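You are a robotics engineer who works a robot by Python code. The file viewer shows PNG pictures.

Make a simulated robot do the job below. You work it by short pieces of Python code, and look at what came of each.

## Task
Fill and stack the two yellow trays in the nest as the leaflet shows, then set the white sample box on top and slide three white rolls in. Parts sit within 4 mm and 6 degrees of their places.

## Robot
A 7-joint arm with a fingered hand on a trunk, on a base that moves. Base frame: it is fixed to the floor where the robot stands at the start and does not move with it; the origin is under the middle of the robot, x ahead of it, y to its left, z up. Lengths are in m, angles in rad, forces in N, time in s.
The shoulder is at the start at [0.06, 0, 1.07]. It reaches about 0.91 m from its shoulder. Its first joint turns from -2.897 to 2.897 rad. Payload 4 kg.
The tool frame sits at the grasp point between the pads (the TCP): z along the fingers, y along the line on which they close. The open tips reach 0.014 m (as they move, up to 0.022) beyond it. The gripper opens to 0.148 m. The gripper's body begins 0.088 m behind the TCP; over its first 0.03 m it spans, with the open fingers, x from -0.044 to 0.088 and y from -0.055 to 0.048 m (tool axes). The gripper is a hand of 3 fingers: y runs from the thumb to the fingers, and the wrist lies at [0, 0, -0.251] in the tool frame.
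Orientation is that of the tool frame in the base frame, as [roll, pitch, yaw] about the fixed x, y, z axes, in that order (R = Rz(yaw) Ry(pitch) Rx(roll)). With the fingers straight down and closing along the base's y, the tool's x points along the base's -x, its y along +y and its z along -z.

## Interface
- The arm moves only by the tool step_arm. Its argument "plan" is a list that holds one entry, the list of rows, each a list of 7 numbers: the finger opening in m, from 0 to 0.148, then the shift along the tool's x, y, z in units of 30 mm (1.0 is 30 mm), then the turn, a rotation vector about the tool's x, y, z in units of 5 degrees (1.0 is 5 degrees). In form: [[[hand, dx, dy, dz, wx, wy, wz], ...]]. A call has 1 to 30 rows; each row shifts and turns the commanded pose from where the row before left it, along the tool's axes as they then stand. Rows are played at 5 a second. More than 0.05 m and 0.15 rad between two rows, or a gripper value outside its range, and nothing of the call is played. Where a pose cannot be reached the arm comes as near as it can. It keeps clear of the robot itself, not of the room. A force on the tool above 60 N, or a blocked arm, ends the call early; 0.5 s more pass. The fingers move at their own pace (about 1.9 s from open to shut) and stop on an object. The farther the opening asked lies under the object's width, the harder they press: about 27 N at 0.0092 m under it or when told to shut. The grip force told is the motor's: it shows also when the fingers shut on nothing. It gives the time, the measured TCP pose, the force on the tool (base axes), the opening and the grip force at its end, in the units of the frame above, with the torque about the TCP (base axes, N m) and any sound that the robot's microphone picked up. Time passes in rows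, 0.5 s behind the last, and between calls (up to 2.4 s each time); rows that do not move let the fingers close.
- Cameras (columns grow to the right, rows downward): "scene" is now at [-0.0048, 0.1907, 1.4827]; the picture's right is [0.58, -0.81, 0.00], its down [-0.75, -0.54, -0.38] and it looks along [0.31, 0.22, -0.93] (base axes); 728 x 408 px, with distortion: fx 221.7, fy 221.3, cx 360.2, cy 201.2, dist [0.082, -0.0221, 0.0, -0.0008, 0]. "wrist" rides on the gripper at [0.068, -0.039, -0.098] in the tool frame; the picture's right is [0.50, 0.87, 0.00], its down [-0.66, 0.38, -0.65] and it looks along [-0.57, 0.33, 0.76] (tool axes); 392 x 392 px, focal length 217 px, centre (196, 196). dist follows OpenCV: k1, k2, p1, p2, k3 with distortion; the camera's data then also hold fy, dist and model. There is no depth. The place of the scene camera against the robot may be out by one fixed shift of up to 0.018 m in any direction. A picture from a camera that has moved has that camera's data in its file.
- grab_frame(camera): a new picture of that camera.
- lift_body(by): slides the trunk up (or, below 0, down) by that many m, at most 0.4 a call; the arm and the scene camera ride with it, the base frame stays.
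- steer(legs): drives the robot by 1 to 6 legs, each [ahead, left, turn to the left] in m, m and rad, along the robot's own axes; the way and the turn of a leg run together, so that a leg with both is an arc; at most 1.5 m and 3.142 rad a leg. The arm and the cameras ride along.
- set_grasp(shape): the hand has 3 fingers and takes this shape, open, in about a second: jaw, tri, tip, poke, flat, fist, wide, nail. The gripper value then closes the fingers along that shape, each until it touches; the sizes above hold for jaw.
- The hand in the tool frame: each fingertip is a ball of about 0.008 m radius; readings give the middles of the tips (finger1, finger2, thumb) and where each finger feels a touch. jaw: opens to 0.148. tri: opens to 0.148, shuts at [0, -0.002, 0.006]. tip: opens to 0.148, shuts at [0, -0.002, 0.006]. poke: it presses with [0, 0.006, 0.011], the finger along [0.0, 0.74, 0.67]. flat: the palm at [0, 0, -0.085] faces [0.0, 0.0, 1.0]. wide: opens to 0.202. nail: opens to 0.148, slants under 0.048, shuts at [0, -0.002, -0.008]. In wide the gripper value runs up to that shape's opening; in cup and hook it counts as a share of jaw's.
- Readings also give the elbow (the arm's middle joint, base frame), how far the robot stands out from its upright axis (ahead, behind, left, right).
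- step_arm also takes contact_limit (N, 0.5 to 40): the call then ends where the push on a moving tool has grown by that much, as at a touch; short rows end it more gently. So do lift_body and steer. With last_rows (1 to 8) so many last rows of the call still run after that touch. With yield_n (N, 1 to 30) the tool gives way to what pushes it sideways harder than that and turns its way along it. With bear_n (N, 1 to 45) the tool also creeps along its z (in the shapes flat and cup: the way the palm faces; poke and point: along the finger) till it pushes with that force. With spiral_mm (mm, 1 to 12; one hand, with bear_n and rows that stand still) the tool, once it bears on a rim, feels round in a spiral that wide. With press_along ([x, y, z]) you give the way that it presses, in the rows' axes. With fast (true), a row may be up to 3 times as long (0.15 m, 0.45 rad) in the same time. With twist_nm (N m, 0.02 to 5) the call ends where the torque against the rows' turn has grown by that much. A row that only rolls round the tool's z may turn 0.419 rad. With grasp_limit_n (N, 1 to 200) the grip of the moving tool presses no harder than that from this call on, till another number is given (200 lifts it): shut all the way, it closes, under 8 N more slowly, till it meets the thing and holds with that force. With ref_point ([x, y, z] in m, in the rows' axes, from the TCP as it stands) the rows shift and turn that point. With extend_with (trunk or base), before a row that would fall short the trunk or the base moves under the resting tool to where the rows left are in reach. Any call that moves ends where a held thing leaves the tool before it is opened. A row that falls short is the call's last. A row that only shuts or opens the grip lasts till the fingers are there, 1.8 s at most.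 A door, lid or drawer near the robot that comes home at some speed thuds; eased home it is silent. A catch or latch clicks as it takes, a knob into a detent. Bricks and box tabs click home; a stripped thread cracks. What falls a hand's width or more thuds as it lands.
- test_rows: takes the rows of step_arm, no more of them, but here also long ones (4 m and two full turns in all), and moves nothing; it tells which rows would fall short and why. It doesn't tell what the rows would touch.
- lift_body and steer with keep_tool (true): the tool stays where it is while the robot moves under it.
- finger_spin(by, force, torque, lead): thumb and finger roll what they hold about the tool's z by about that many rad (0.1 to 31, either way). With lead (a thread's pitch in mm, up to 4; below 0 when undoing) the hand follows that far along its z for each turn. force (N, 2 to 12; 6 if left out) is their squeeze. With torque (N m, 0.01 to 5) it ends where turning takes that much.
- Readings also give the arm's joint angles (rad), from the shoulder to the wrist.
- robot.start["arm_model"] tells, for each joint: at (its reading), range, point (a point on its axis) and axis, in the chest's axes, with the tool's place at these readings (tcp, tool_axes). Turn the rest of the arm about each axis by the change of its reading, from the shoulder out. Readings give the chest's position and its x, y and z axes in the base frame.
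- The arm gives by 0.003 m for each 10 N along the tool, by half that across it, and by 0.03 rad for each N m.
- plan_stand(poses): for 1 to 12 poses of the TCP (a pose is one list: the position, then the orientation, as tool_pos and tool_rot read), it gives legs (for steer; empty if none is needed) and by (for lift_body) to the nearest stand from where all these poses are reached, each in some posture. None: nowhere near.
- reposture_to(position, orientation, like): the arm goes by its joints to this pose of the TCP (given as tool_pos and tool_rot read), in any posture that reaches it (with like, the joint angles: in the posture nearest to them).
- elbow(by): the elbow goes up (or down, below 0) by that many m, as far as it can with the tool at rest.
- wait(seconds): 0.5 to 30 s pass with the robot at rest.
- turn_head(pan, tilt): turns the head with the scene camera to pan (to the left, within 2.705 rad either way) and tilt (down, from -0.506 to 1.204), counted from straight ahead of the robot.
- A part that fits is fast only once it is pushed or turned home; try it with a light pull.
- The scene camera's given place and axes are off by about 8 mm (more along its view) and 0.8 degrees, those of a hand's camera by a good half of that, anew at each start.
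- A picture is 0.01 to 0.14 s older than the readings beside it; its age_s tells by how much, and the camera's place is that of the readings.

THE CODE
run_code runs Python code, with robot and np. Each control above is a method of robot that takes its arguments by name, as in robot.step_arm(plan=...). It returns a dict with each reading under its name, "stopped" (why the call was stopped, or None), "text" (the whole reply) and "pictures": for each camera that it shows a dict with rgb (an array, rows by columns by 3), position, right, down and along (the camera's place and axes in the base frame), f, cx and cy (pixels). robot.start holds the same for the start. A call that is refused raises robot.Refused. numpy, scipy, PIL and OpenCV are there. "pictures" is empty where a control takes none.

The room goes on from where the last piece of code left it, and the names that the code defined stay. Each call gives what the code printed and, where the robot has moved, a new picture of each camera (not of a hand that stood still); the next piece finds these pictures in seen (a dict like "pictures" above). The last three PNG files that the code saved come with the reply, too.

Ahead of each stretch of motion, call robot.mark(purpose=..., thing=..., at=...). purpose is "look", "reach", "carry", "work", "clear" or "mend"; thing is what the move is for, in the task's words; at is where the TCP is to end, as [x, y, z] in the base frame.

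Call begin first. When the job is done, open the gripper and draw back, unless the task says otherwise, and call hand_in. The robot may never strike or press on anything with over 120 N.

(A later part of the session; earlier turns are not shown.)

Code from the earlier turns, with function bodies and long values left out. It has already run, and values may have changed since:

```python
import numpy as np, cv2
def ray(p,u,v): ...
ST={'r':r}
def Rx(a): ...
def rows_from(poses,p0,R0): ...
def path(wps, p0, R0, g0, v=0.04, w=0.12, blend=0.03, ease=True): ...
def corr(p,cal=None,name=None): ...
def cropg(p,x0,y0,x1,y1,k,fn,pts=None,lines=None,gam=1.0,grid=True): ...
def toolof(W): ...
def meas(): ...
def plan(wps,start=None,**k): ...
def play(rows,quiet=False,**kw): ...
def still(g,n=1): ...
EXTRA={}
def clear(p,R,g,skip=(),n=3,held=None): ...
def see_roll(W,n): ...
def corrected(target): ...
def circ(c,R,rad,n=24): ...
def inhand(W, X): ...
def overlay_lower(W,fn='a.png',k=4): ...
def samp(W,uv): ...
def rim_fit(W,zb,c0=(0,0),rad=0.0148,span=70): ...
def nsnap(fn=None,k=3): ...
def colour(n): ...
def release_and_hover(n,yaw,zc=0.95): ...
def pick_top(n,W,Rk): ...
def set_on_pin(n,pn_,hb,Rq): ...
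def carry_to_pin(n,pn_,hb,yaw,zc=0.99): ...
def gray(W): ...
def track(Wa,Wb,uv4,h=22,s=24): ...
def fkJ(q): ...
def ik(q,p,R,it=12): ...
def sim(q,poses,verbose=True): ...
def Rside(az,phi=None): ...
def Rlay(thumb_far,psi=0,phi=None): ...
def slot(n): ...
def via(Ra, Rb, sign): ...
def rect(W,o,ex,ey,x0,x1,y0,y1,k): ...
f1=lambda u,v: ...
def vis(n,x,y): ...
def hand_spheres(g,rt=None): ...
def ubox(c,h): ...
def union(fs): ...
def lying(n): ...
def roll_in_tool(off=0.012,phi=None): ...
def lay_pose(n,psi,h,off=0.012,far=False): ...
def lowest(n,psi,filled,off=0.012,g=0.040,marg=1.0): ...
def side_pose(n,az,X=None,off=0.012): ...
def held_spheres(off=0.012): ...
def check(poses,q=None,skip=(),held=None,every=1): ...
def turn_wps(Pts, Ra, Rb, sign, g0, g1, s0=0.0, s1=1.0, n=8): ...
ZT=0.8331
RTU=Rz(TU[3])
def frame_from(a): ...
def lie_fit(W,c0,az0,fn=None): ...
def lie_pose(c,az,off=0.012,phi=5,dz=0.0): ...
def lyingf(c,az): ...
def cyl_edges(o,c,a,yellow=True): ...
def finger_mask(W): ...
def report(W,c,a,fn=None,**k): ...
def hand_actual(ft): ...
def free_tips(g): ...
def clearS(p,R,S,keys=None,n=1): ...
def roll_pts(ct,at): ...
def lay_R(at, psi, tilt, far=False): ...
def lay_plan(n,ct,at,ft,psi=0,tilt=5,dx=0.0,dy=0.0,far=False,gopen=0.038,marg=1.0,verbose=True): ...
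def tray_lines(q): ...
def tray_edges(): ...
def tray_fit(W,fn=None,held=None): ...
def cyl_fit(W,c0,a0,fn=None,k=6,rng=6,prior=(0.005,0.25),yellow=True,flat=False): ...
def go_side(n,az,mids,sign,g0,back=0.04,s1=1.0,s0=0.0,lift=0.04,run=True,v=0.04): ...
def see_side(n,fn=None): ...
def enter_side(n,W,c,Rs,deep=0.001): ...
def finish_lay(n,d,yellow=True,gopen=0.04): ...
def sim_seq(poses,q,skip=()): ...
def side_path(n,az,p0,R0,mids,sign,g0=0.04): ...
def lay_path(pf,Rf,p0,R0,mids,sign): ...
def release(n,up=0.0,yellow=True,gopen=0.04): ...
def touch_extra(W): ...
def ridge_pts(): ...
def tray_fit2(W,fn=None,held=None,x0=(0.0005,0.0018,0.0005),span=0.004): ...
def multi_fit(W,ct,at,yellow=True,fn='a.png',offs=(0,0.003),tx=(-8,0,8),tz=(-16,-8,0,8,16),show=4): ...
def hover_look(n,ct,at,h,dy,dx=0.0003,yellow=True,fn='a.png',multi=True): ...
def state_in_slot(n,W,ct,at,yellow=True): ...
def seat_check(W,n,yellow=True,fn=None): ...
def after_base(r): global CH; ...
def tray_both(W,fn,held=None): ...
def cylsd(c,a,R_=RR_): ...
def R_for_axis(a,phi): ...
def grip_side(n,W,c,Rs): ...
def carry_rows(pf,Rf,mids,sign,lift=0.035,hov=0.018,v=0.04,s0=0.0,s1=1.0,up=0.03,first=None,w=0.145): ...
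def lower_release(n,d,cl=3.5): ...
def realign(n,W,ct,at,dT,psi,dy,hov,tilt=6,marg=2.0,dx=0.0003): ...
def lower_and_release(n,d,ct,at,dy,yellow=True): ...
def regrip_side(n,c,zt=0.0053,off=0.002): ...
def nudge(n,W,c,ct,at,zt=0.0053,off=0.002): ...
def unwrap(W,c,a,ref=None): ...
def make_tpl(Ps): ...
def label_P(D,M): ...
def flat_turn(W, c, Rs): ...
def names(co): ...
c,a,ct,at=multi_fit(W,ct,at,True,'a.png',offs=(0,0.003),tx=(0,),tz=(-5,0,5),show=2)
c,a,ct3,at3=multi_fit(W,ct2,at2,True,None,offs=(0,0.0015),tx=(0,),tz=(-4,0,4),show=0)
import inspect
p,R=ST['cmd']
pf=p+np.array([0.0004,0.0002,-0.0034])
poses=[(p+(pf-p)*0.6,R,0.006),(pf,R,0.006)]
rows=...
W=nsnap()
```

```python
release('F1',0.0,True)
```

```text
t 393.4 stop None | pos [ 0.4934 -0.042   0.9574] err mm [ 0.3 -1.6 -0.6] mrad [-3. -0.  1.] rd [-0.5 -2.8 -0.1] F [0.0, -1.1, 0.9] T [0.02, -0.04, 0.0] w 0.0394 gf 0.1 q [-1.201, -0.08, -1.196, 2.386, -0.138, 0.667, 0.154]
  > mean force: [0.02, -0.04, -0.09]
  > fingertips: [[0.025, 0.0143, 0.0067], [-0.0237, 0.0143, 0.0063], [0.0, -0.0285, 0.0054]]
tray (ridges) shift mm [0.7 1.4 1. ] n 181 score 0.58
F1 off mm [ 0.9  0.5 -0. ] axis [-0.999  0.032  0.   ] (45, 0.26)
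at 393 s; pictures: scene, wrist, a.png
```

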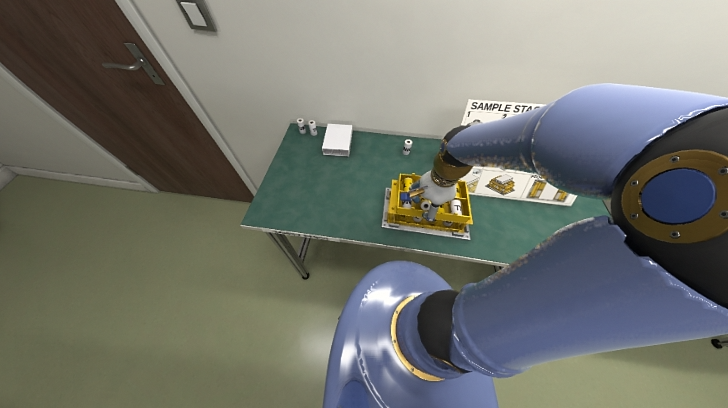

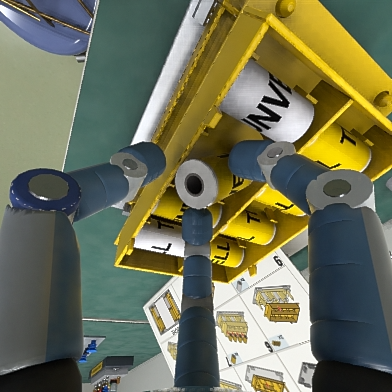

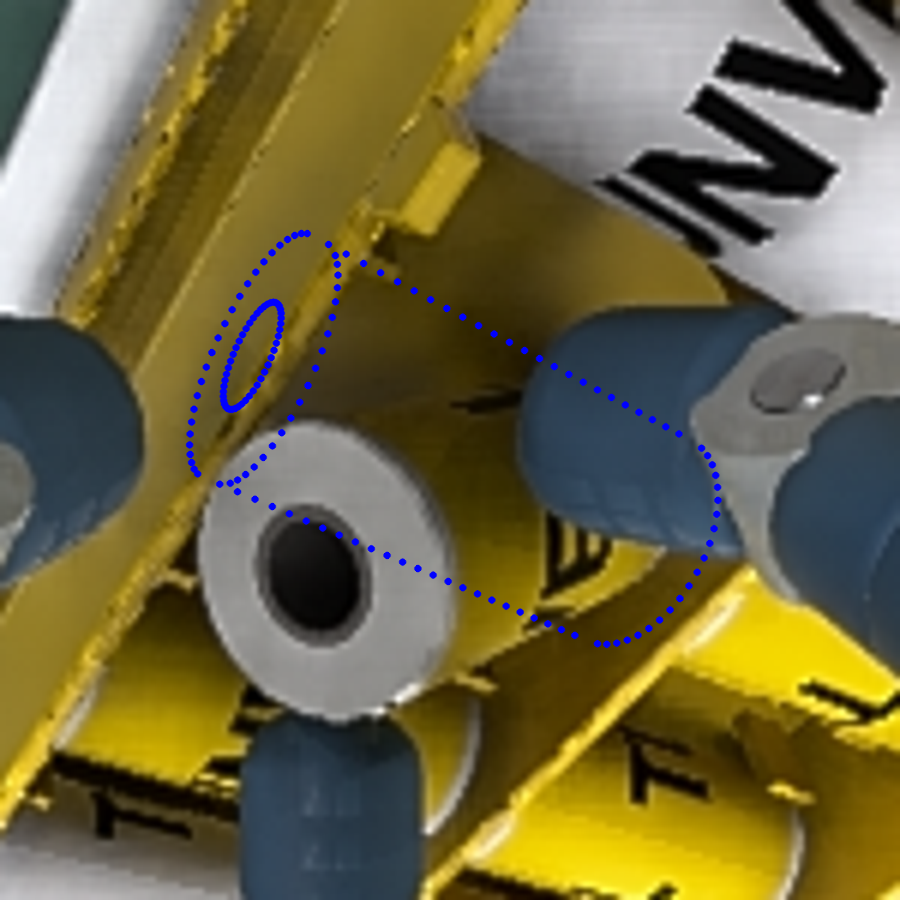

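```python
EXTRA.pop('LF1',None)
W=nsnap()
print(W.keys())
s=slot('F1'); print(s)
print(lying('F1'))
print(ST['r'].keys())
print(ST['r']['text'][:1500])
cropg(W,160,145,270,235,9,'b.png')
```

```text
dict_keys(['position', 'right', 'down', 'along', 'f', 'cx', 'cy', 'age_s', 'rgb', 'tool', 'r'])
[ 0.5145 -0.0455  0.9211]
<function lying.<locals>.f at 0x7fdf518814e0>
dict_keys(['stopped', 'text', 'time_s', 'tool_pos', 'tool_rot', 'contact_force', 'mean force', 'ft_torque', 'gripper_width', 'grasp_force', 'shape', 'fingertips', 'joint angles', 'elbow', "joints allow a turn about the tool's z of", 'trunk travel left (down, up)', 'robot x, y, heading', 'stands out', 'chest position', 'chest axes', 'head pan, tilt', 'pictures'])
time_s: 393.4
tool_pos: [0.4929, -0.0448, 0.9573]
tool_rot: [3.017, 0.004, 1.519]
contact_force: [0.0, -1.1, 0.9]
mean force: [0.02, -0.04, -0.09]
ft_torque: [0.02, -0.04, 0.0]
gripper_width: 0.0394
grasp_force: 0.1
shape: jaw
fingertips: [[0.025, 0.0143, 0.0067], [-0.0237, 0.0143, 0.0063], [0.0, -0.0285, 0.0054]]
joint angles: [-1.201, -0.08, -1.196, 2.386, -0.138, 0.667, 0.154]
elbow: [0.2086, -0.0577, 1.4063]
joints allow a turn about the tool's z of: [2.793, -4.189]
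trunk travel left (down, up): [-0.506, 0.084]
robot x, y, heading: [0.1242, -0.031, -0.006]
stands out: [0.412, 0.312, 0.335, 0.293]
chest position: [0.1213, -0.0321, 1.0704]
chest axes: [[1.0, -0.0041, 0.0], [0.0041, 1.0, -0.0001], [0.0, 0.0001, 1.0]]
head pan, tilt: [0.101, 1.002]
at 393 s; pictures: b.png
```

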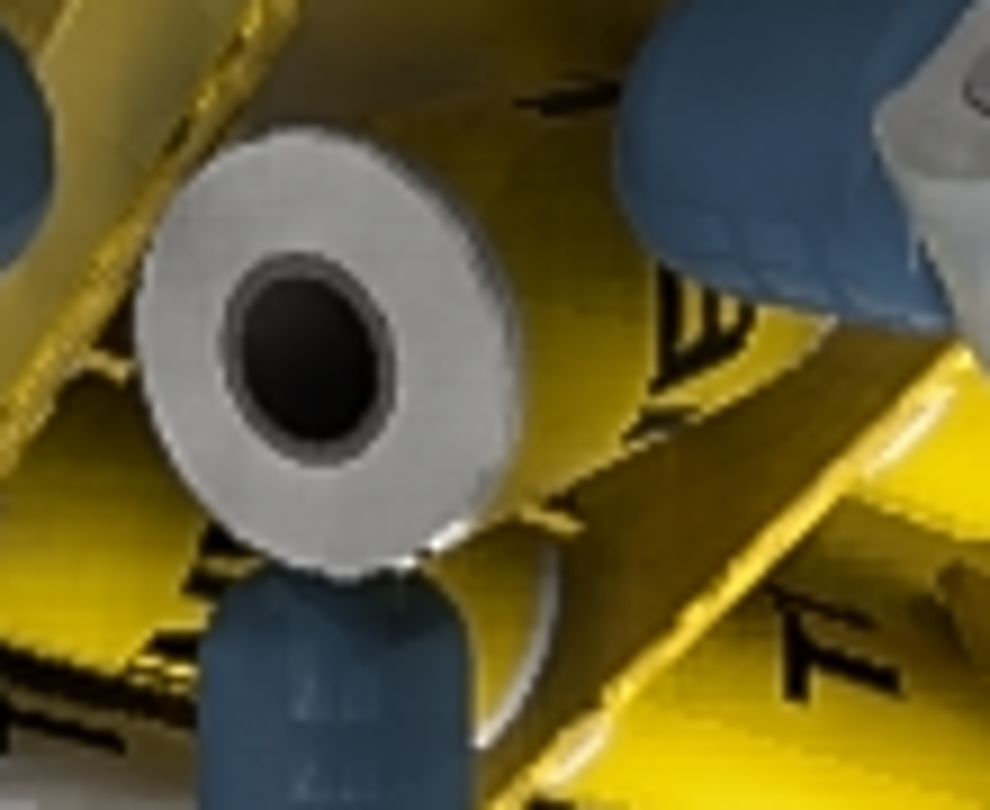

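```python
from scipy.optimize import least_squares
pts=np.array([(305,127),(521,400),(355,578),(135,310),(430,172),(168,200),(190,488),(488,508),(490,255),(240,143),(265,553)])/9+np.array([160,145])-0.5
side=np.array([(520,505),(620,450),(740,390),(800,345)])/9+np.array([160,145])-0.5
side2=np.array([(400,115),(500,88),(600,62)])/9+np.array([160,145])-0.5
def axs(t,ps): return np.array([-np.cos(t)*np.cos(ps),-np.cos(t)*np.sin(ps),np.sin(t)])
def rr(W,u,v):
    o=ray(W,u,v)
    return o
print(rr(W,*pts[0]))
```

```text
[ 0.3277 -0.4751 -0.8166]
at 393 s; pictures: none, as the robot has not moved
```

```python
cam=np.array(W['position'])
def fit_end(W,pts,side=None,x0=None,Rr=0.0143):
    cam=np.array(W['position'])
    D=np.array([ray(W,u,v) for u,v in pts]); D/=np.linalg.norm(D,axis=1)[:,None]
    S=None
    if side is not None and len(side):
        S=np.array([ray(W,u,v) for u,v in side]); S/=np.linalg.norm(S,axis=1)[:,None]
    def res(x):
        e=x[:3]; a=axs(x[3],x[4])
        t=((e-cam)@a)/(D@a); X=cam+D*t[:,None]
        r=list((np.linalg.norm(X-e,axis=1)-Rr)*1000)
        if S is not None:
            for d in S:
                n=np.cross(d,a); n/=np.linalg.norm(n)
                r.append((abs((e-cam)@n)-Rr)*1000)
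        return np.array(r)
    o=least_squares(res,x0,x_scale=[.001,.001,.001,.02,.02])
    return o.x,o.fun
x,f=fit_end(W,pts,np.vstack([side,side2]),[0.50,-0.045,0.955,0.8,0])
print(x[:3],np.degrees(x[3:]),f.round(2))
e=x[:3]; a=axs(x[3],x[4]); c=e-a*0.0285
print('centre',c,'low end',e-a*0.057)
print(tray_fit2(W,'a.png'))
s=slot('F1')
print('rel slot', RTU.T@(e-s)*1000, RTU.T@(c-s)*1000, RTU.T@(e-a*0.057-s)*1000, RTU.T@a)
p,R=toolof(W)
ft=np.array(ST['r']['fingertips']); print('tips rel slot',[(RTU.T@(p+R@t-s)*1000).round(1) for t in ft])
print('end in tool', R.T@(e-p)*1000, R.T@a)
```

```text
[ 0.4909 -0.0389  0.9587] [43.1977 -5.0882] [ 0.02 -0.07 -0.08  0.1   0.29  0.17  0.05  0.07 -0.03 -0.13 -0.1  -0.21 -0.08  0.53 -0.25 -0.61 -0.13  0.37]
centre [ 0.5116 -0.0407  0.9392] low end [ 0.5323 -0.0426  0.9197]
tray (ridges) shift mm [0.7 1.5 0.9] n 187 score 0.57
[0.0007 0.0015 0.0009]
rel slot [-23.9543   5.1248  37.5876] [-3.1856  4.5598 18.0789] [17.5831  3.9949 -1.4299] [-0.7287  0.0198  0.6845]
tips rel slot [array([-6.5, 27.3, 31.2]), array([ -6.1, -21.4,  31.9]), array([-48.9,   1.8,  27.4])]
end in tool [ 2.9866 -2.4168 -1.6609] [ 0.0227 -0.6389 -0.769 ]
at 393 s; pictures: a.png
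```

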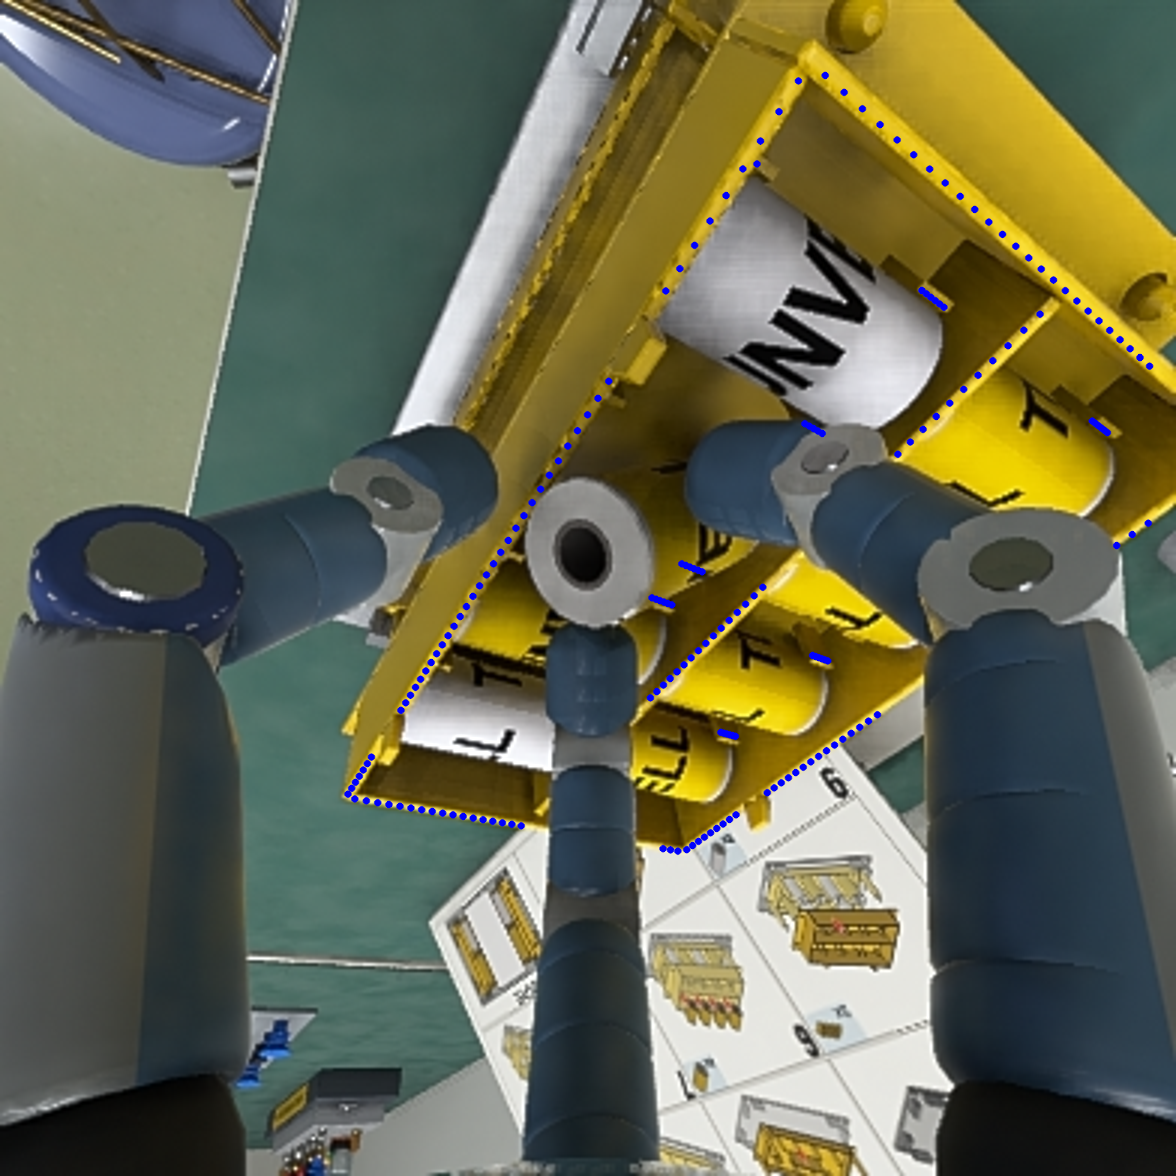

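```python
print(list(EXTRA.keys()))
sh=np.array([0.0007,0.0015,0.0009])
cL=c-sh; aL=a.copy()   # leaning roll in map frame
print(cL,aL)
p,R=meas(); print(p,R)
def lean_R(aL,phi):
    # tool y = toward the low end, tilted by phi about tool x
    y=-aL/np.linalg.norm(aL); x=np.cross(y,np.array([0,0,-1.0])); x/=np.linalg.norm(x)
    z=np.cross(x,y)
    R0=np.stack([x,y,z],1)
    return R0@Rx(-np.radians(phi))
Rt=lean_R(aL,8); print(Rt, Rt.T@aL)
print(Rx(0.1))
```

```text
['ufloor', 'uwalls', 'uends', 'udiv', 'ulugs', 'utabs', 'lowtray', 'box', 'LB1', 'LB0', 'LB2', 'LB3', 'LF3', 'lfoot', 'leaflet', 'panel', 'table2', 'LF0', 'LF2']
[ 0.5109 -0.0422  0.9383] [-0.7261  0.0647  0.6845]
[ 0.4934 -0.042   0.9574] [[ 0.0523  0.9911  0.1224]
 [ 0.9986 -0.0512 -0.012 ]
 [-0.0056  0.1229 -0.9924]]
[[ 0.0887  0.7278 -0.68  ]
 [ 0.9961 -0.0648  0.0606]
 [ 0.     -0.6827 -0.7307]] [-0.     -1.     -0.0024]
[[ 1.      0.      0.    ]
 [ 0.      1.     -0.0017]
 [ 0.      0.0017  1.    ]]
at 393 s; pictures: none, as the robot has not moved
```

```python
def lean_R(aL,phi):
    y=-aL/np.linalg.norm(aL); x=np.cross(y,np.array([0,0,-1.0])); x/=np.linalg.norm(x)
    z=np.cross(x,y)
    return np.stack([x,y,z],1)@Rx(-phi)
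print(lean_R(aL,8).T@aL)
def lean_pose(cL,aL,phi,off,zt=0.0047):
    Rt=lean_R(aL,phi)
    P=cL+aL*off
    return P-Rt@np.array([0,0.0115,zt]),Rt
q=np.array(ST['r']['joint angles'])
for phi in (-5,0,4,8,14):
    for off in (0.003,0.006,0.009):
        pt,Rt=lean_pose(cL,aL,phi,off)
        o=ik(q.copy(),pt,Rt,60)
        print(phi,off,pt.round(4),[clear(pt,Rt,g,n=2) for g in (0.046,0.03)])
    print(o)
```

```text
[-0.     -0.9903 -0.1392]
-5 0.003 [ 0.5046 -0.0416  0.952 ] [[(0.5, 'LF0'), (3.6, 'LF2')], [(5.4, 'LF0'), (7.9, 'LF2')]]
-5 0.006 [ 0.5024 -0.0415  0.9541] [[(2.1, 'LF0'), (5.4, 'LF2')], [(7.2, 'LF0'), (9.7, 'LF2')]]
-5 0.009 [ 0.5003 -0.0413  0.9561] [[(3.7, 'LF0'), (7.1, 'LF2')], [(8.9, 'LF0'), (11.5, 'LF2')]]
(array([ 2.4453, -1.1348,  1.8778,  1.6199,  0.592 ,  1.9274, -0.7155]), np.float64(1.6740703070312153e-05), [array([ 0.1816, -0.0309,  0.9096]), array([ 0.1815, -0.031 ,  1.0715]), array([0.2518, 0.0278, 1.1141]), array([0.4416, 0.1411, 1.2035]), array([0.538, 0.091, 1.188]), array([ 0.6863, -0.0579,  1.1232]), array([ 0.6344, -0.0533,  1.0765])])
0 0.003 [ 0.5036 -0.0416  0.9516] [[(1.0, 'LF0'), (4.7, 'LF2')], [(6.4, 'LF0'), (9.3, 'LF2')]]
0 0.006 [ 0.5014 -0.0414  0.9537] [[(2.5, 'LF0'), (6.3, 'LF2')], [(8.1, 'LF0'), (11.1, 'LF2')]]
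0 0.009 [ 0.4993 -0.0412  0.9557] [[(3.9, 'LF0'), (7.9, 'LF2')], [(9.8, 'LF0'), (11.9, 'uwalls')]]
(array([-0.2776,  0.6573, -0.4533,  1.686 ,  0.1954,  1.6202, -0.1791]), np.float64(4.780774854218225e-06), [array([ 0.1816, -0.0309,  0.9096]), array([ 0.1817, -0.0309,  1.0715]), array([ 0.241 , -0.014 ,  1.1515]), array([0.4088, 0.0172, 1.318 ]), array([ 0.5093, -0.0029,  1.2785]), array([ 0.6701, -0.0565,  1.1384]), array([ 0.6224, -0.0522,  1.0874])])
4 0.003 [ 0.5028 -0.0415  0.9512] [[(1.2, 'LF0'), (5.2, 'LF2')], [(7.0, 'LF0'), (10.3, 'LF2')]]
4 0.006 [ 0.5007 -0.0413  0.9533] [[(2.6, 'LF0'), (6.8, 'LF2')], [(8.6, 'LF0'), (12.0, 'LF2')]]
4 0.009 [ 0.4985 -0.0411  0.9553] [[(4.1, 'LF0'), (8.3, 'LF2')], [(10.2, 'LF0'), (12.0, 'uwalls')]]
(array([-0.4099,  0.645 , -0.6252,  1.7398,  0.2612,  1.5669, -0.252 ]), np.float64(4.049563878678813e-06), [array([ 0.1816, -0.0309,  0.9096]), array([ 0.1817, -0.0309,  1.0715]), array([ 0.2373, -0.0067,  1.1523]), array([0.3975, 0.0396, 1.3227]), array([0.4973, 0.0139, 1.2849]), array([ 0.6562, -0.0552,  1.1496]), array([ 0.6122, -0.0513,  1.0953])])
8 0.003 [ 0.5021 -0.0414  0.9508] [[(1.4, 'LF0'), (5.7, 'LF2')], [(7.4, 'LF0'), (9.3, 'uwalls')]]
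8 0.006 [ 0.4999 -0.0412  0.9529] [[(2.8, 'LF0'), (7.2, 'LF2')], [(8.9, 'LF0'), (11.6, 'uwalls')]]
8 0.009 [ 0.4977 -0.041   0.9549] [[(4.2, 'LF0'), (8.6, 'LF2')], [(10.5, 'LF0'), (12.0, 'uwalls')]]
(array([-0.6536,  0.733 , -0.9753,  1.7946,  0.4224,  1.561 , -0.4338]), np.float64(3.885057530198184e-06), [array([ 0.1816, -0.0309,  0.9096]), array([ 0.1817, -0.0308,  1.0715]), array([0.2353, 0.0102, 1.1466]), array([0.391 , 0.0913, 1.308 ]), array([0.4886, 0.0524, 1.2765]), array([ 0.6416, -0.0539,  1.1597]), array([ 0.6014, -0.0503,  1.1025])])
14 0.003 [ 0.501  -0.0413  0.95  ] [[(1.6, 'LF0'), (6.2, 'LF2')], [(6.5, 'uwalls'), (7.8, 'LF0')]]
14 0.006 [ 0.4989 -0.0411  0.9521] [[(3.0, 'LF0'), (7.5, 'LF2')], [(9.0, 'uwalls'), (9.2, 'LF0')]]
14 0.009 [ 0.4967 -0.0409  0.9542] [[(4.5, 'LF0'), (8.9, 'LF2')], [(10.6, 'LF0'), (11.7, 'uwalls')]]
(array([-0.8259,  0.8138, -1.2299,  1.878 ,  0.5646,  1.5341, -0.5812]), np.float64(3.2451954994811754e-06), [array([ 0.1816, -0.0309,  0.9096]), array([ 0.1817, -0.0308,  1.0715]), array([0.2314, 0.0231, 1.1409]), array([0.3785, 0.1319, 1.2938]), array([0.4734, 0.0822, 1.2696]), array([ 0.6185, -0.0519,  1.1729]), array([ 0.5845, -0.0488,  1.1118])])
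at 393 s; pictures: none, as the robot has not moved
```

```python
EXTRA['lean']=cylsd(cL,aL)
pt,Rt=lean_pose(cL,aL,4,0.006)
p0,R0=meas(); ST['cmd']=(ST['cmd'][0],ST['cmd'][1])
print(ST['g'],ST['cmd'][0])
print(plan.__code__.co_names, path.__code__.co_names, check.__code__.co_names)
try:
    poses=path([(pt,Rt,0.046)],ST['cmd'][0],ST['cmd'][1],0.04)
    print(len(poses),poses[0])
    for P in poses: print(P[0].round(4),round(P[2],4),clear(P[0],P[1],P[2],n=3))
    rows=rows_from(poses,*ST['cmd'])
    print(robot.test_rows(plan=[rows])['text'][:600])
    print(check(poses))
except Exception as e:
    import traceback; traceback.print_exc()
```

```text
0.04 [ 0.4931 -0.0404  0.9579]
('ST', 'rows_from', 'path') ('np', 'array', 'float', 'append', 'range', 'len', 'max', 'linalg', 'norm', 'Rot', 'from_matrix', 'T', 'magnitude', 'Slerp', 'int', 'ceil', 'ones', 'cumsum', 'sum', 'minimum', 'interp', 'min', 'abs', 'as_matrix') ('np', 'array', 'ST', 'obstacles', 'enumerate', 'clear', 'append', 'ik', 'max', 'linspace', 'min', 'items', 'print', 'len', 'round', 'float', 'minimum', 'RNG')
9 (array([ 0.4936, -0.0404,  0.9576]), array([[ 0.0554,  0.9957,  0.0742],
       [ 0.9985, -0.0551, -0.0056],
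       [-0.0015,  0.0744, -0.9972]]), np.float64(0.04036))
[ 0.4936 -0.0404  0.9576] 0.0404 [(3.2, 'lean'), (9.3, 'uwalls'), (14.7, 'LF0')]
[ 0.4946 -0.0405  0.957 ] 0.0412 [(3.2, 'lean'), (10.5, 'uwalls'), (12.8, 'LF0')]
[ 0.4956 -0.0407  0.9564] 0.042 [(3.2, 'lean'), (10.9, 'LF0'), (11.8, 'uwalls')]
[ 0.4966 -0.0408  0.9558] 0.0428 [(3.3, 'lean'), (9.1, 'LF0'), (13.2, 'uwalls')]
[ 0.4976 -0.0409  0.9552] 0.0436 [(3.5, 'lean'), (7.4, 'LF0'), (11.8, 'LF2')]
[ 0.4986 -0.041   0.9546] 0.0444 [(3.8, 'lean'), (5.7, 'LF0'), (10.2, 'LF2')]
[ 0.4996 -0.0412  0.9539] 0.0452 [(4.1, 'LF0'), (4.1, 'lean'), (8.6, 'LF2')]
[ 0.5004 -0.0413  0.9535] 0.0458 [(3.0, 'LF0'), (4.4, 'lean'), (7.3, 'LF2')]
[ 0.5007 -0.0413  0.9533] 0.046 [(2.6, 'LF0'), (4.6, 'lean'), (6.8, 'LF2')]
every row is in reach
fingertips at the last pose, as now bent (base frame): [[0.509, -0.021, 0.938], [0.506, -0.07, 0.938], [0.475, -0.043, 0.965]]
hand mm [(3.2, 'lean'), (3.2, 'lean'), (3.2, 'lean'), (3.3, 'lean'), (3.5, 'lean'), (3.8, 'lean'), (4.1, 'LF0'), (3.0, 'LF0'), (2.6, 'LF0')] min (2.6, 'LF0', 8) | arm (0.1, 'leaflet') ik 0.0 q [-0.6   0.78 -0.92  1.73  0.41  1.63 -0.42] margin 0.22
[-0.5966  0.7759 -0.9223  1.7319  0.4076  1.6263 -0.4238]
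at 393 s; pictures: scene, wrist
```

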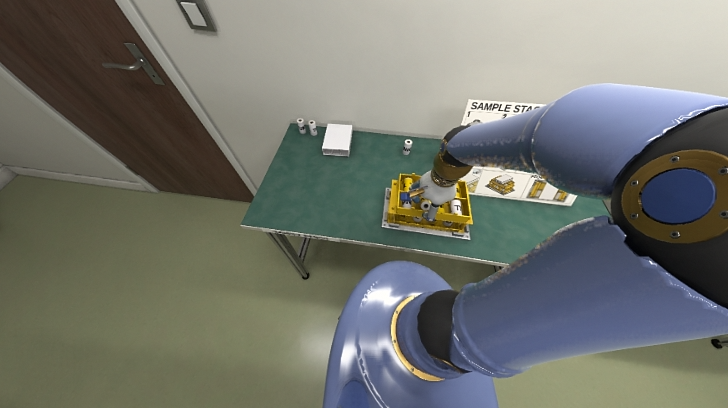

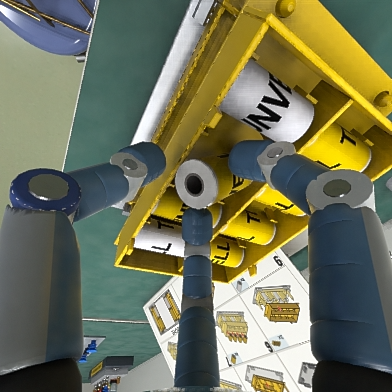

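```python
robot.mark(purpose='mend',thing='yellow roll leaning in the upper tray',at=[float(v) for v in pt])
r=play(rows+still(0.046,1))
W=nsnap()
p,R=toolof(W)
o=cyl_fit(W,cL+sh,aL,'a.png')
print(o)
cc,aa=o[0],o[1]
print('tool c',R.T@(cc-p)*1000,R.T@aa)
```

```text
t 395.7 stop None | pos [ 0.5009 -0.0434  0.9542] err mm [ 0.3 -2.1  0.9] mrad [-6.  4.  1.] rd [-1.2 -2.3 -2.7] F [0.5, -0.2, 0.0] T [0.0, 0.02, 0.01] w 0.0451 gf 0.0 q [-0.583, 0.773, -0.904, 1.726, 0.394, 1.623, -0.415]
  > fingertips: [[0.0268, 0.0159, 0.0064], [-0.0262, 0.0149, 0.0064], [0.0005, -0.031, 0.0063]]
(array([ 0.5133, -0.0448,  0.9355]), array([-0.7237,  0.0739,  0.6862]), (138, 0.25))
tool c [-0.1597 21.4947  6.5704] [ 0.0059 -0.9977 -0.0682]
at 396 s; pictures: scene, wrist, a.png
```

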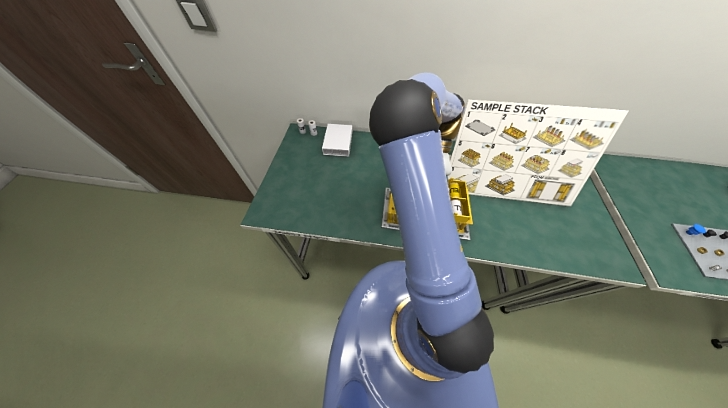

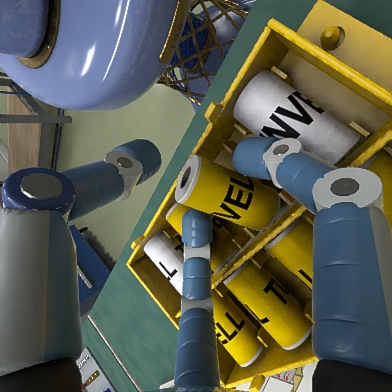

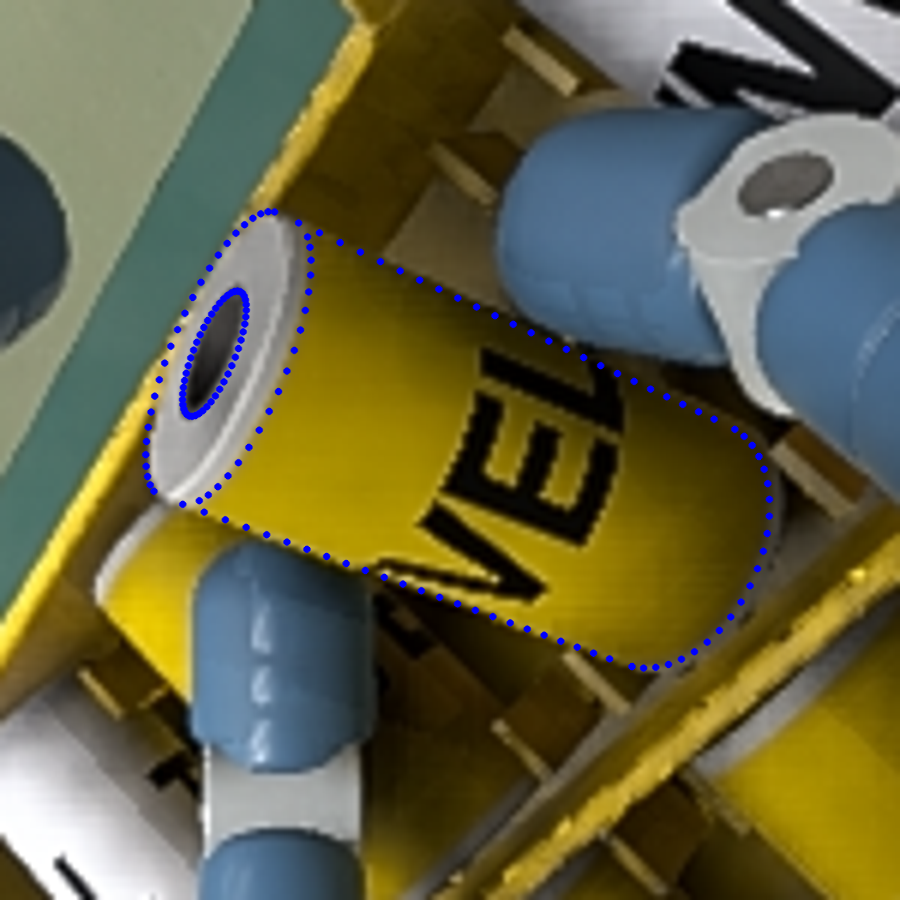

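```python
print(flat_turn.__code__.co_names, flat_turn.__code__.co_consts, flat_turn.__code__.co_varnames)
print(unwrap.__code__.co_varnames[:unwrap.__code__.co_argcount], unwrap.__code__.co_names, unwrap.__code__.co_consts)
print(type(W['tool']))
from scipy.spatial.transform import Rotation as Rot
def upright(W,cc,aa):
    v=np.cross(aa,[0,0,1.0]); Q=Rot.from_rotvec(v/np.linalg.norm(v)*np.arccos(aa[2])).as_matrix()
    c2=np.array([0.6,0.2,ZT+0.0285]); t=c2-Q@cc
    W2=dict(W); W2['position']=Q@np.array(W['position'])+t
    for k in ('right','down','along'): W2[k]=Q@np.array(W[k])
    p,R=toolof(W)
    W2['tool']=(Q@p+t,Q@R) if not isinstance(W['tool'],dict) else W['tool']
    return W2,c2,Q@R
W2,c2,R2=upright(W,cc,aa)
print(W['tool'],toolof(W))
print(flat_turn(W2,c2,R2))
```

```text
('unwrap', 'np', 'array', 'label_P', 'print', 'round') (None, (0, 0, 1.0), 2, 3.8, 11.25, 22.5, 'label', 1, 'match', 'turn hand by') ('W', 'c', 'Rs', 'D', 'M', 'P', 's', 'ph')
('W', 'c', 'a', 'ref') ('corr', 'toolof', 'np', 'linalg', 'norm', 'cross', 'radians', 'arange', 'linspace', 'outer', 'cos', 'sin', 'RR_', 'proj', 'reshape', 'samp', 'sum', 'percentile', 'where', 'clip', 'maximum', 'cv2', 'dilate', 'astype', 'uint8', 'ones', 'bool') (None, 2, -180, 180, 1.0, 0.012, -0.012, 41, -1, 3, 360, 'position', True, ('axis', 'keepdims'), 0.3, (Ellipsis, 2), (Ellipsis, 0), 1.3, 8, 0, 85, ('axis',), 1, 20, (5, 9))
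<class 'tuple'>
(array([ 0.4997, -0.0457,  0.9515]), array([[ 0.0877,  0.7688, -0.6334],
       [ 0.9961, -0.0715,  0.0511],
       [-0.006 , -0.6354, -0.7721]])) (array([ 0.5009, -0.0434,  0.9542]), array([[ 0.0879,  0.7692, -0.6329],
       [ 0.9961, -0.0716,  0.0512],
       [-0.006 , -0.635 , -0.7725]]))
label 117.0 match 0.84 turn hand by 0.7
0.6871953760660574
at 396 s; pictures: none, as the robot has not moved
```

```python
p,R=toolof(W)
pt2,Rt2=lean_pose(cc,aa,0.5,0.005)
dp=pt2-p; dR=Rt2@R.T
print(R.T@dp*1000, np.degrees(Rot.from_matrix(R.T@Rt2).as_rotvec()))
pc,Rc=ST['cmd']
pn,Rn=pc+dp,dR@Rc
print(clear(pt2,Rt2,0.043,skip=('lean',)), tray_fit2(W,None))
poses=[(pc+dp*0.6,Rot.from_rotvec(Rot.from_matrix(dR).as_rotvec()*0.6).as_matrix()@Rc,0.043),(pn,Rn,0.043)]
robot.mark(purpose='mend',thing='yellow roll leaning in the upper tray',at=[float(v) for v in pt2])
r=play(rows_from(poses,pc,Rc))
W=nsnap(); p,R=toolof(W)
cc,aa,o=cyl_fit(W,cc,aa,'a.png'); ct=R.T@(cc-p); at=R.T@aa
print(o,ct*1000,at,'axis at pinch',(ct+at*(0.0115-ct[1])/at[1])*1000)
```

```text
[-0.1253  5.3064  0.8534] [3.4105 0.7751 0.3686]
Traceback (most recent call last):
  File "code187", line 7, in <module>
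    print(clear(pt2,Rt2,0.043,skip=('lean',)), tray_fit2(W,None))
                                               ~~~~~~~~~^^^^^^^^
  File "code106", line 18, in tray_fit2
    q=corr(W);o=q['position'];P,Wt=ridge_pts();X=T2(TU,P)+np.array(x0)
  File "code13", line 37, in corr
    q=dict(p);R=Rc(p);U,_,Vt=np.linalg.svd(R);R=U@Vt
                ~~^^^
TypeError: 'numpy.ndarray' object is not callable
at 396 s; pictures: none, as the robot has not moved
```

```python
import dis,types
def gl(code):
    s=set(i.argval for i in dis.get_instructions(code) if i.opname=='LOAD_GLOBAL')
    for k in code.co_consts:
        if isinstance(k,types.CodeType): s|=gl(k)
    return s
use={}
for n_,f_ in list(globals().items()):
    if isinstance(f_,types.FunctionType):
        for g_ in gl(f_.__code__): use.setdefault(g_,[]).append(n_)
mine=['pc','Rc','c','e','a','x','f','s','p','R','o','q','ft','pt','Rt','pts','side','side2','cam','sh','res','rr','axs','poses','rows','dp','dR','Rn','pn','cc','aa','W2','c2','R2','cL','aL','pf','off','phi','P','r','W','upright','lean_R','lean_pose','fit_end','pt2','Rt2']
print({k:use[k] for k in mine if k in use})
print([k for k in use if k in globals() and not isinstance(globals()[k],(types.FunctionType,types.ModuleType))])
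print([ (i.opname,i.argval) for i in dis.get_instructions(corr) if i.opname not in('RESUME','PUSH_NULL','CACHE')][-75:])
```

```text
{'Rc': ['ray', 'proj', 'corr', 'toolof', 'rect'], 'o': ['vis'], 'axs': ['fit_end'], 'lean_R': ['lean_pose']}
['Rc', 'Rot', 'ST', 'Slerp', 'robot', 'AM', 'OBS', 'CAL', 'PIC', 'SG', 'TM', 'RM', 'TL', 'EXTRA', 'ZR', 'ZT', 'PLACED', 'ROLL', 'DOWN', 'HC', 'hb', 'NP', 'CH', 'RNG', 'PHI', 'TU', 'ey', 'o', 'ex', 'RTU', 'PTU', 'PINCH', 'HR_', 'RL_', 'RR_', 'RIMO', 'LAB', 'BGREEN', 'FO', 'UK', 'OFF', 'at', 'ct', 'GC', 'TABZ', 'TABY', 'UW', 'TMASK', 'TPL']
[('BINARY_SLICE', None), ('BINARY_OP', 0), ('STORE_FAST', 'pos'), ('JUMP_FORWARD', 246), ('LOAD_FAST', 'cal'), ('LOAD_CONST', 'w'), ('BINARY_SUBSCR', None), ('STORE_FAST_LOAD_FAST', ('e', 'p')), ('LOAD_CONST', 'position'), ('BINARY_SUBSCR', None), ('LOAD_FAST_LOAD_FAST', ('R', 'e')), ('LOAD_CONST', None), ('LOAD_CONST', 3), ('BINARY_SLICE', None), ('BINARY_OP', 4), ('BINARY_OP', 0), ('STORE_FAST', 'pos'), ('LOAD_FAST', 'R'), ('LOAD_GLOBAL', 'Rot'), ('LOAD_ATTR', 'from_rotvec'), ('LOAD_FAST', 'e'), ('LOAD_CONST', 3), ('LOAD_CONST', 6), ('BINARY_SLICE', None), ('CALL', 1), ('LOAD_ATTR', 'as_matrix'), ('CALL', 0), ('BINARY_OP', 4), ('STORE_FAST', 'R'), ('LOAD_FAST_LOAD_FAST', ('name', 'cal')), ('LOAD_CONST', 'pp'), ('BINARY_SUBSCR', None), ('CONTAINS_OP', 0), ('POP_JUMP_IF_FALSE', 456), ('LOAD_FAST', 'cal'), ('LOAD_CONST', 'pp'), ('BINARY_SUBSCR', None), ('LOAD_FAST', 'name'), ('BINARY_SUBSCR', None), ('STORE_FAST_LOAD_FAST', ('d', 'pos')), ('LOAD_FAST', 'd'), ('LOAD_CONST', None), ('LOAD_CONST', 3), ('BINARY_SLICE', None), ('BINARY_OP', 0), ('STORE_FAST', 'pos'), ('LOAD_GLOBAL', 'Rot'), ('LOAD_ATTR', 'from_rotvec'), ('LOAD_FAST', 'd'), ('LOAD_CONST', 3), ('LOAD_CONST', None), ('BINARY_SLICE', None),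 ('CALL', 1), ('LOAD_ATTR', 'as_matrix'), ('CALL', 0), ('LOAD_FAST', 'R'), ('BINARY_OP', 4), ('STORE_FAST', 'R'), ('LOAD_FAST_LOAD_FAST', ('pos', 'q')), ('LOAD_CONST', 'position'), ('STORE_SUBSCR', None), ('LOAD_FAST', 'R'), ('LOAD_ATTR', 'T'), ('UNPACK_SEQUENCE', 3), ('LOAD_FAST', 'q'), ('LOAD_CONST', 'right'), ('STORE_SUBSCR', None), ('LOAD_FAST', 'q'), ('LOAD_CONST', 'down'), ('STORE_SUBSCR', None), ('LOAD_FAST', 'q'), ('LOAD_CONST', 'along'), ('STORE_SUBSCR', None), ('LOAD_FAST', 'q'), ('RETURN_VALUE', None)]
at 396 s; pictures: none, as the robot has not moved
```

```python
def Rc(p): return np.stack([np.array(p['right']),np.array(p['down']),np.array(p['along'])],1)
p,R=toolof(W); print(p)
cc_,aa_,o_=cyl_fit(W,cc,aa); print(cc_,cc,o_)
pt2,Rt2=lean_pose(cc,aa,0.5,0.005)
dp=pt2-p; dR=Rt2@R.T
pc_,Rc_=ST['cmd']
pn,Rn=pc_+dp,dR@Rc_
print(clear(pt2,Rt2,0.043,skip=('lean',)), tray_fit2(W,None))
assert np.linalg.norm(cc_-cc)<0.001
poses=[(pc_+dp*0.6,Rot.from_rotvec(Rot.from_matrix(dR).as_rotvec()*0.6).as_matrix()@Rc_,0.043),(pn,Rn,0.043)]
robot.mark(purpose='mend',thing='yellow roll leaning in the upper tray',at=[float(v) for v in pt2])
r=play(rows_from(poses,pc_,Rc_))
W=nsnap(); p,R=toolof(W)
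cc,aa,o_=cyl_fit(W,cc,aa,'a.png'); ct=R.T@(cc-p); at=R.T@aa
print(o_,ct*1000,at,'axis at pinch',(ct+at*(0.0115-ct[1])/at[1])*1000)
```

```text
[ 0.5009 -0.0434  0.9542]
[ 0.5133 -0.0449  0.9354] [ 0.5133 -0.0448  0.9355] (138, 0.24)
tray (ridges) shift mm [1.2 0.8 1.4] n 184 score 0.57
[(2.7, 'LF0'), (3.0, 'LF2'), (7.2, 'udiv')] [0.0012 0.0008 0.0014]
t 396.6 stop None | pos [ 0.5048 -0.0442  0.9486] err mm [ 0.6 -2.4 -0.7] mrad [-6. -1.  1.] rd [-1.2 -2.  -0.8] F [-1.5, 0.7, 0.9] T [-0.06, -0.04, 0.04] w 0.0437 gf 0.1 q [-0.541, 0.822, -0.878, 1.676, 0.403, 1.677, -0.417]
  > fingertips: [[0.026, 0.0153, 0.0063], [-0.0252, 0.0141, 0.0062], [-0.0008, -0.0292, 0.0053]]
  > touch: [-, [-0.0424, 0.0278, -0.0042], -]
(140, 0.14) [-0.095  16.4386  2.8382] [-0.0377 -0.9993  0.0027] axis at pinch [-0.2815 11.5     2.8518]
at 397 s; pictures: scene, wrist, a.png
```

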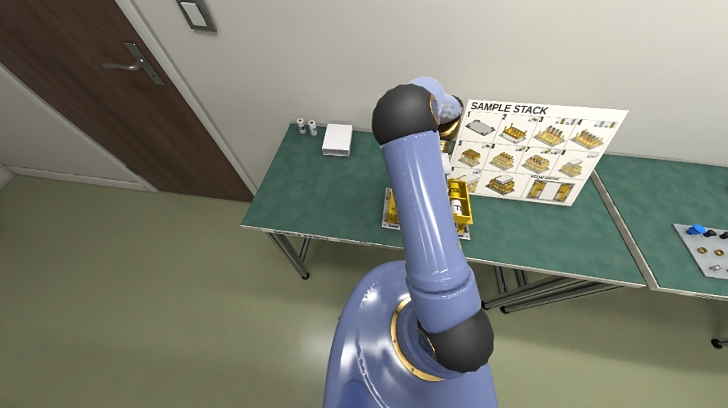

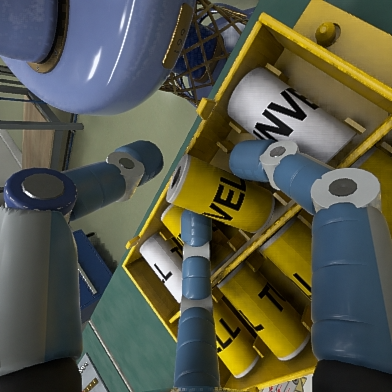

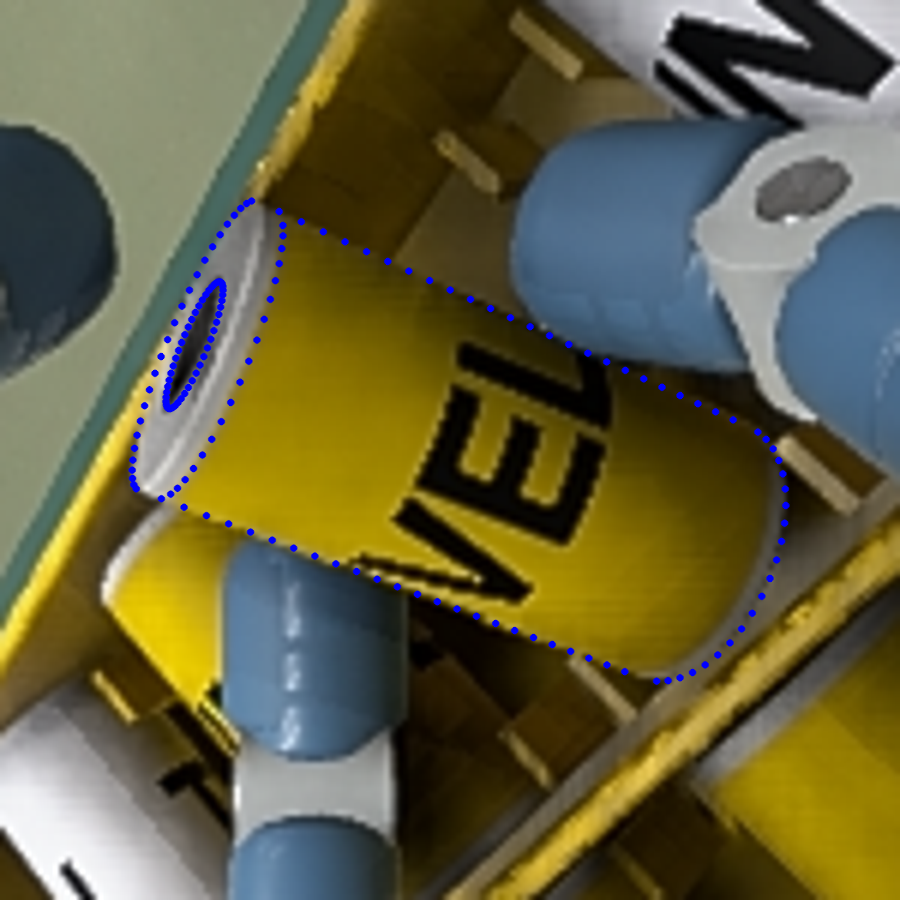

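```python
pc_,Rc_=ST['cmd']
pn=pc_+Rc_@np.array([0,0,-0.0018])
r=play(rows_from([(pn,Rc_,0.043)],pc_,Rc_))
W=nsnap(); p,R=toolof(W)
cc,aa,o_=cyl_fit(W,cc,aa,'a.png'); ct=R.T@(cc-p); at=R.T@aa
print(o_,ct*1000,at,'axis at pinch',(ct+at*(0.0115-ct[1])/at[1])*1000)
print(flat_turn(*upright(W,cc,aa)))
```

```text
t 397.1 stop None | pos [ 0.5069 -0.0439  0.9504] err mm [ 1.4 -2.  -0.2] mrad [-4. -4.  1.] rd [-2.8 -2.5 -0.6] F [-0.4, 0.6, 1.6] T [-0.04, -0.04, 0.01] w 0.0426 gf 0.1 q [-0.539, 0.822, -0.878, 1.67, 0.401, 1.681, -0.417]
  > fingertips: [[0.026, 0.0153, 0.0063], [-0.0265, 0.0136, 0.0059], [-0.0008, -0.0292, 0.0053]]
  > touch: [-, [-0.0426, 0.0287, -0.004], -]
(140, 0.14) [ 0.4174 16.0086  4.4878] [-0.0384 -0.9992 -0.0057] axis at pinch [ 0.2441 11.5     4.4619]
label 115.8 match 0.95 turn hand by -0.5
-0.4630743208290795
at 397 s; pictures: scene, wrist, a.png
```

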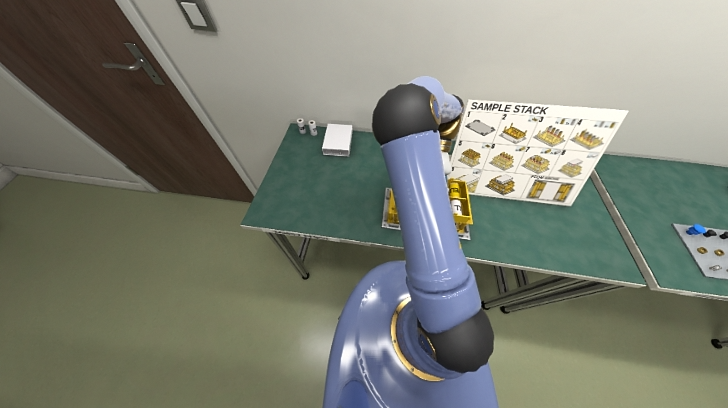

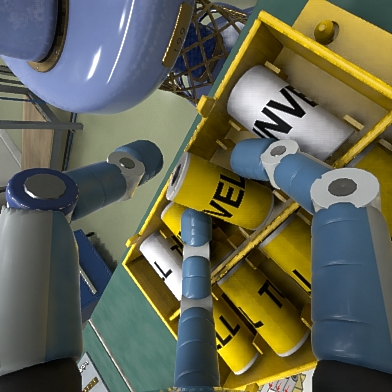

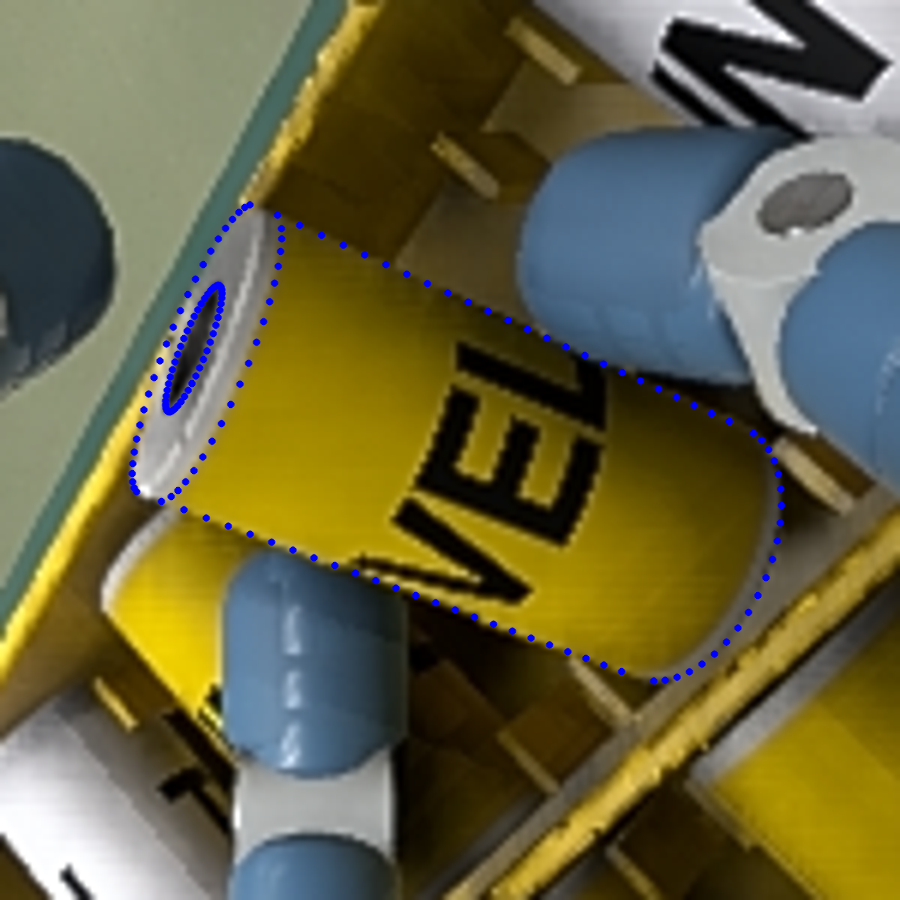

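```python
r=play(still(0.0,3))
W=nsnap(); p,R=toolof(W)
cc,aa,o_=cyl_fit(W,cc,aa,'a.png'); ct=R.T@(cc-p); at=R.T@aa
print(o_,ct*1000,at,'axis at pinch',(ct+at*(0.0115-ct[1])/at[1])*1000)
```

```text
t 398.8 stop None | pos [ 0.5045 -0.0447  0.95  ] err mm [-0.9 -2.8 -0.6] mrad [-4. -0.  2.] rd [-0.1 -1.1 -0.3] F [-3.4, 0.9, 3.0] T [0.0, 0.0, 0.04] w 0.0238 gf 13.9 q [-0.539, 0.82, -0.878, 1.672, 0.401, 1.681, -0.417]
  > mean force: [-0.84, 0.34, 1.29]
  > fingertips: [[0.0202, 0.0064, 0.0051], [-0.0181, 0.0061, 0.0056], [-0.0002, -0.0141, 0.0045]]
  > touch: [[0.0143, 0.0055, 0.0041], [-0.0141, 0.0056, 0.005], [-0.0001, -0.0101, 0.0026]]
(57, 0.13) [ 1.6895 18.8888  1.2464] [-0.0386 -0.9993  0.0012] axis at pinch [ 1.4044 11.5     1.255 ]
at 399 s; pictures: scene, wrist, a.png
```

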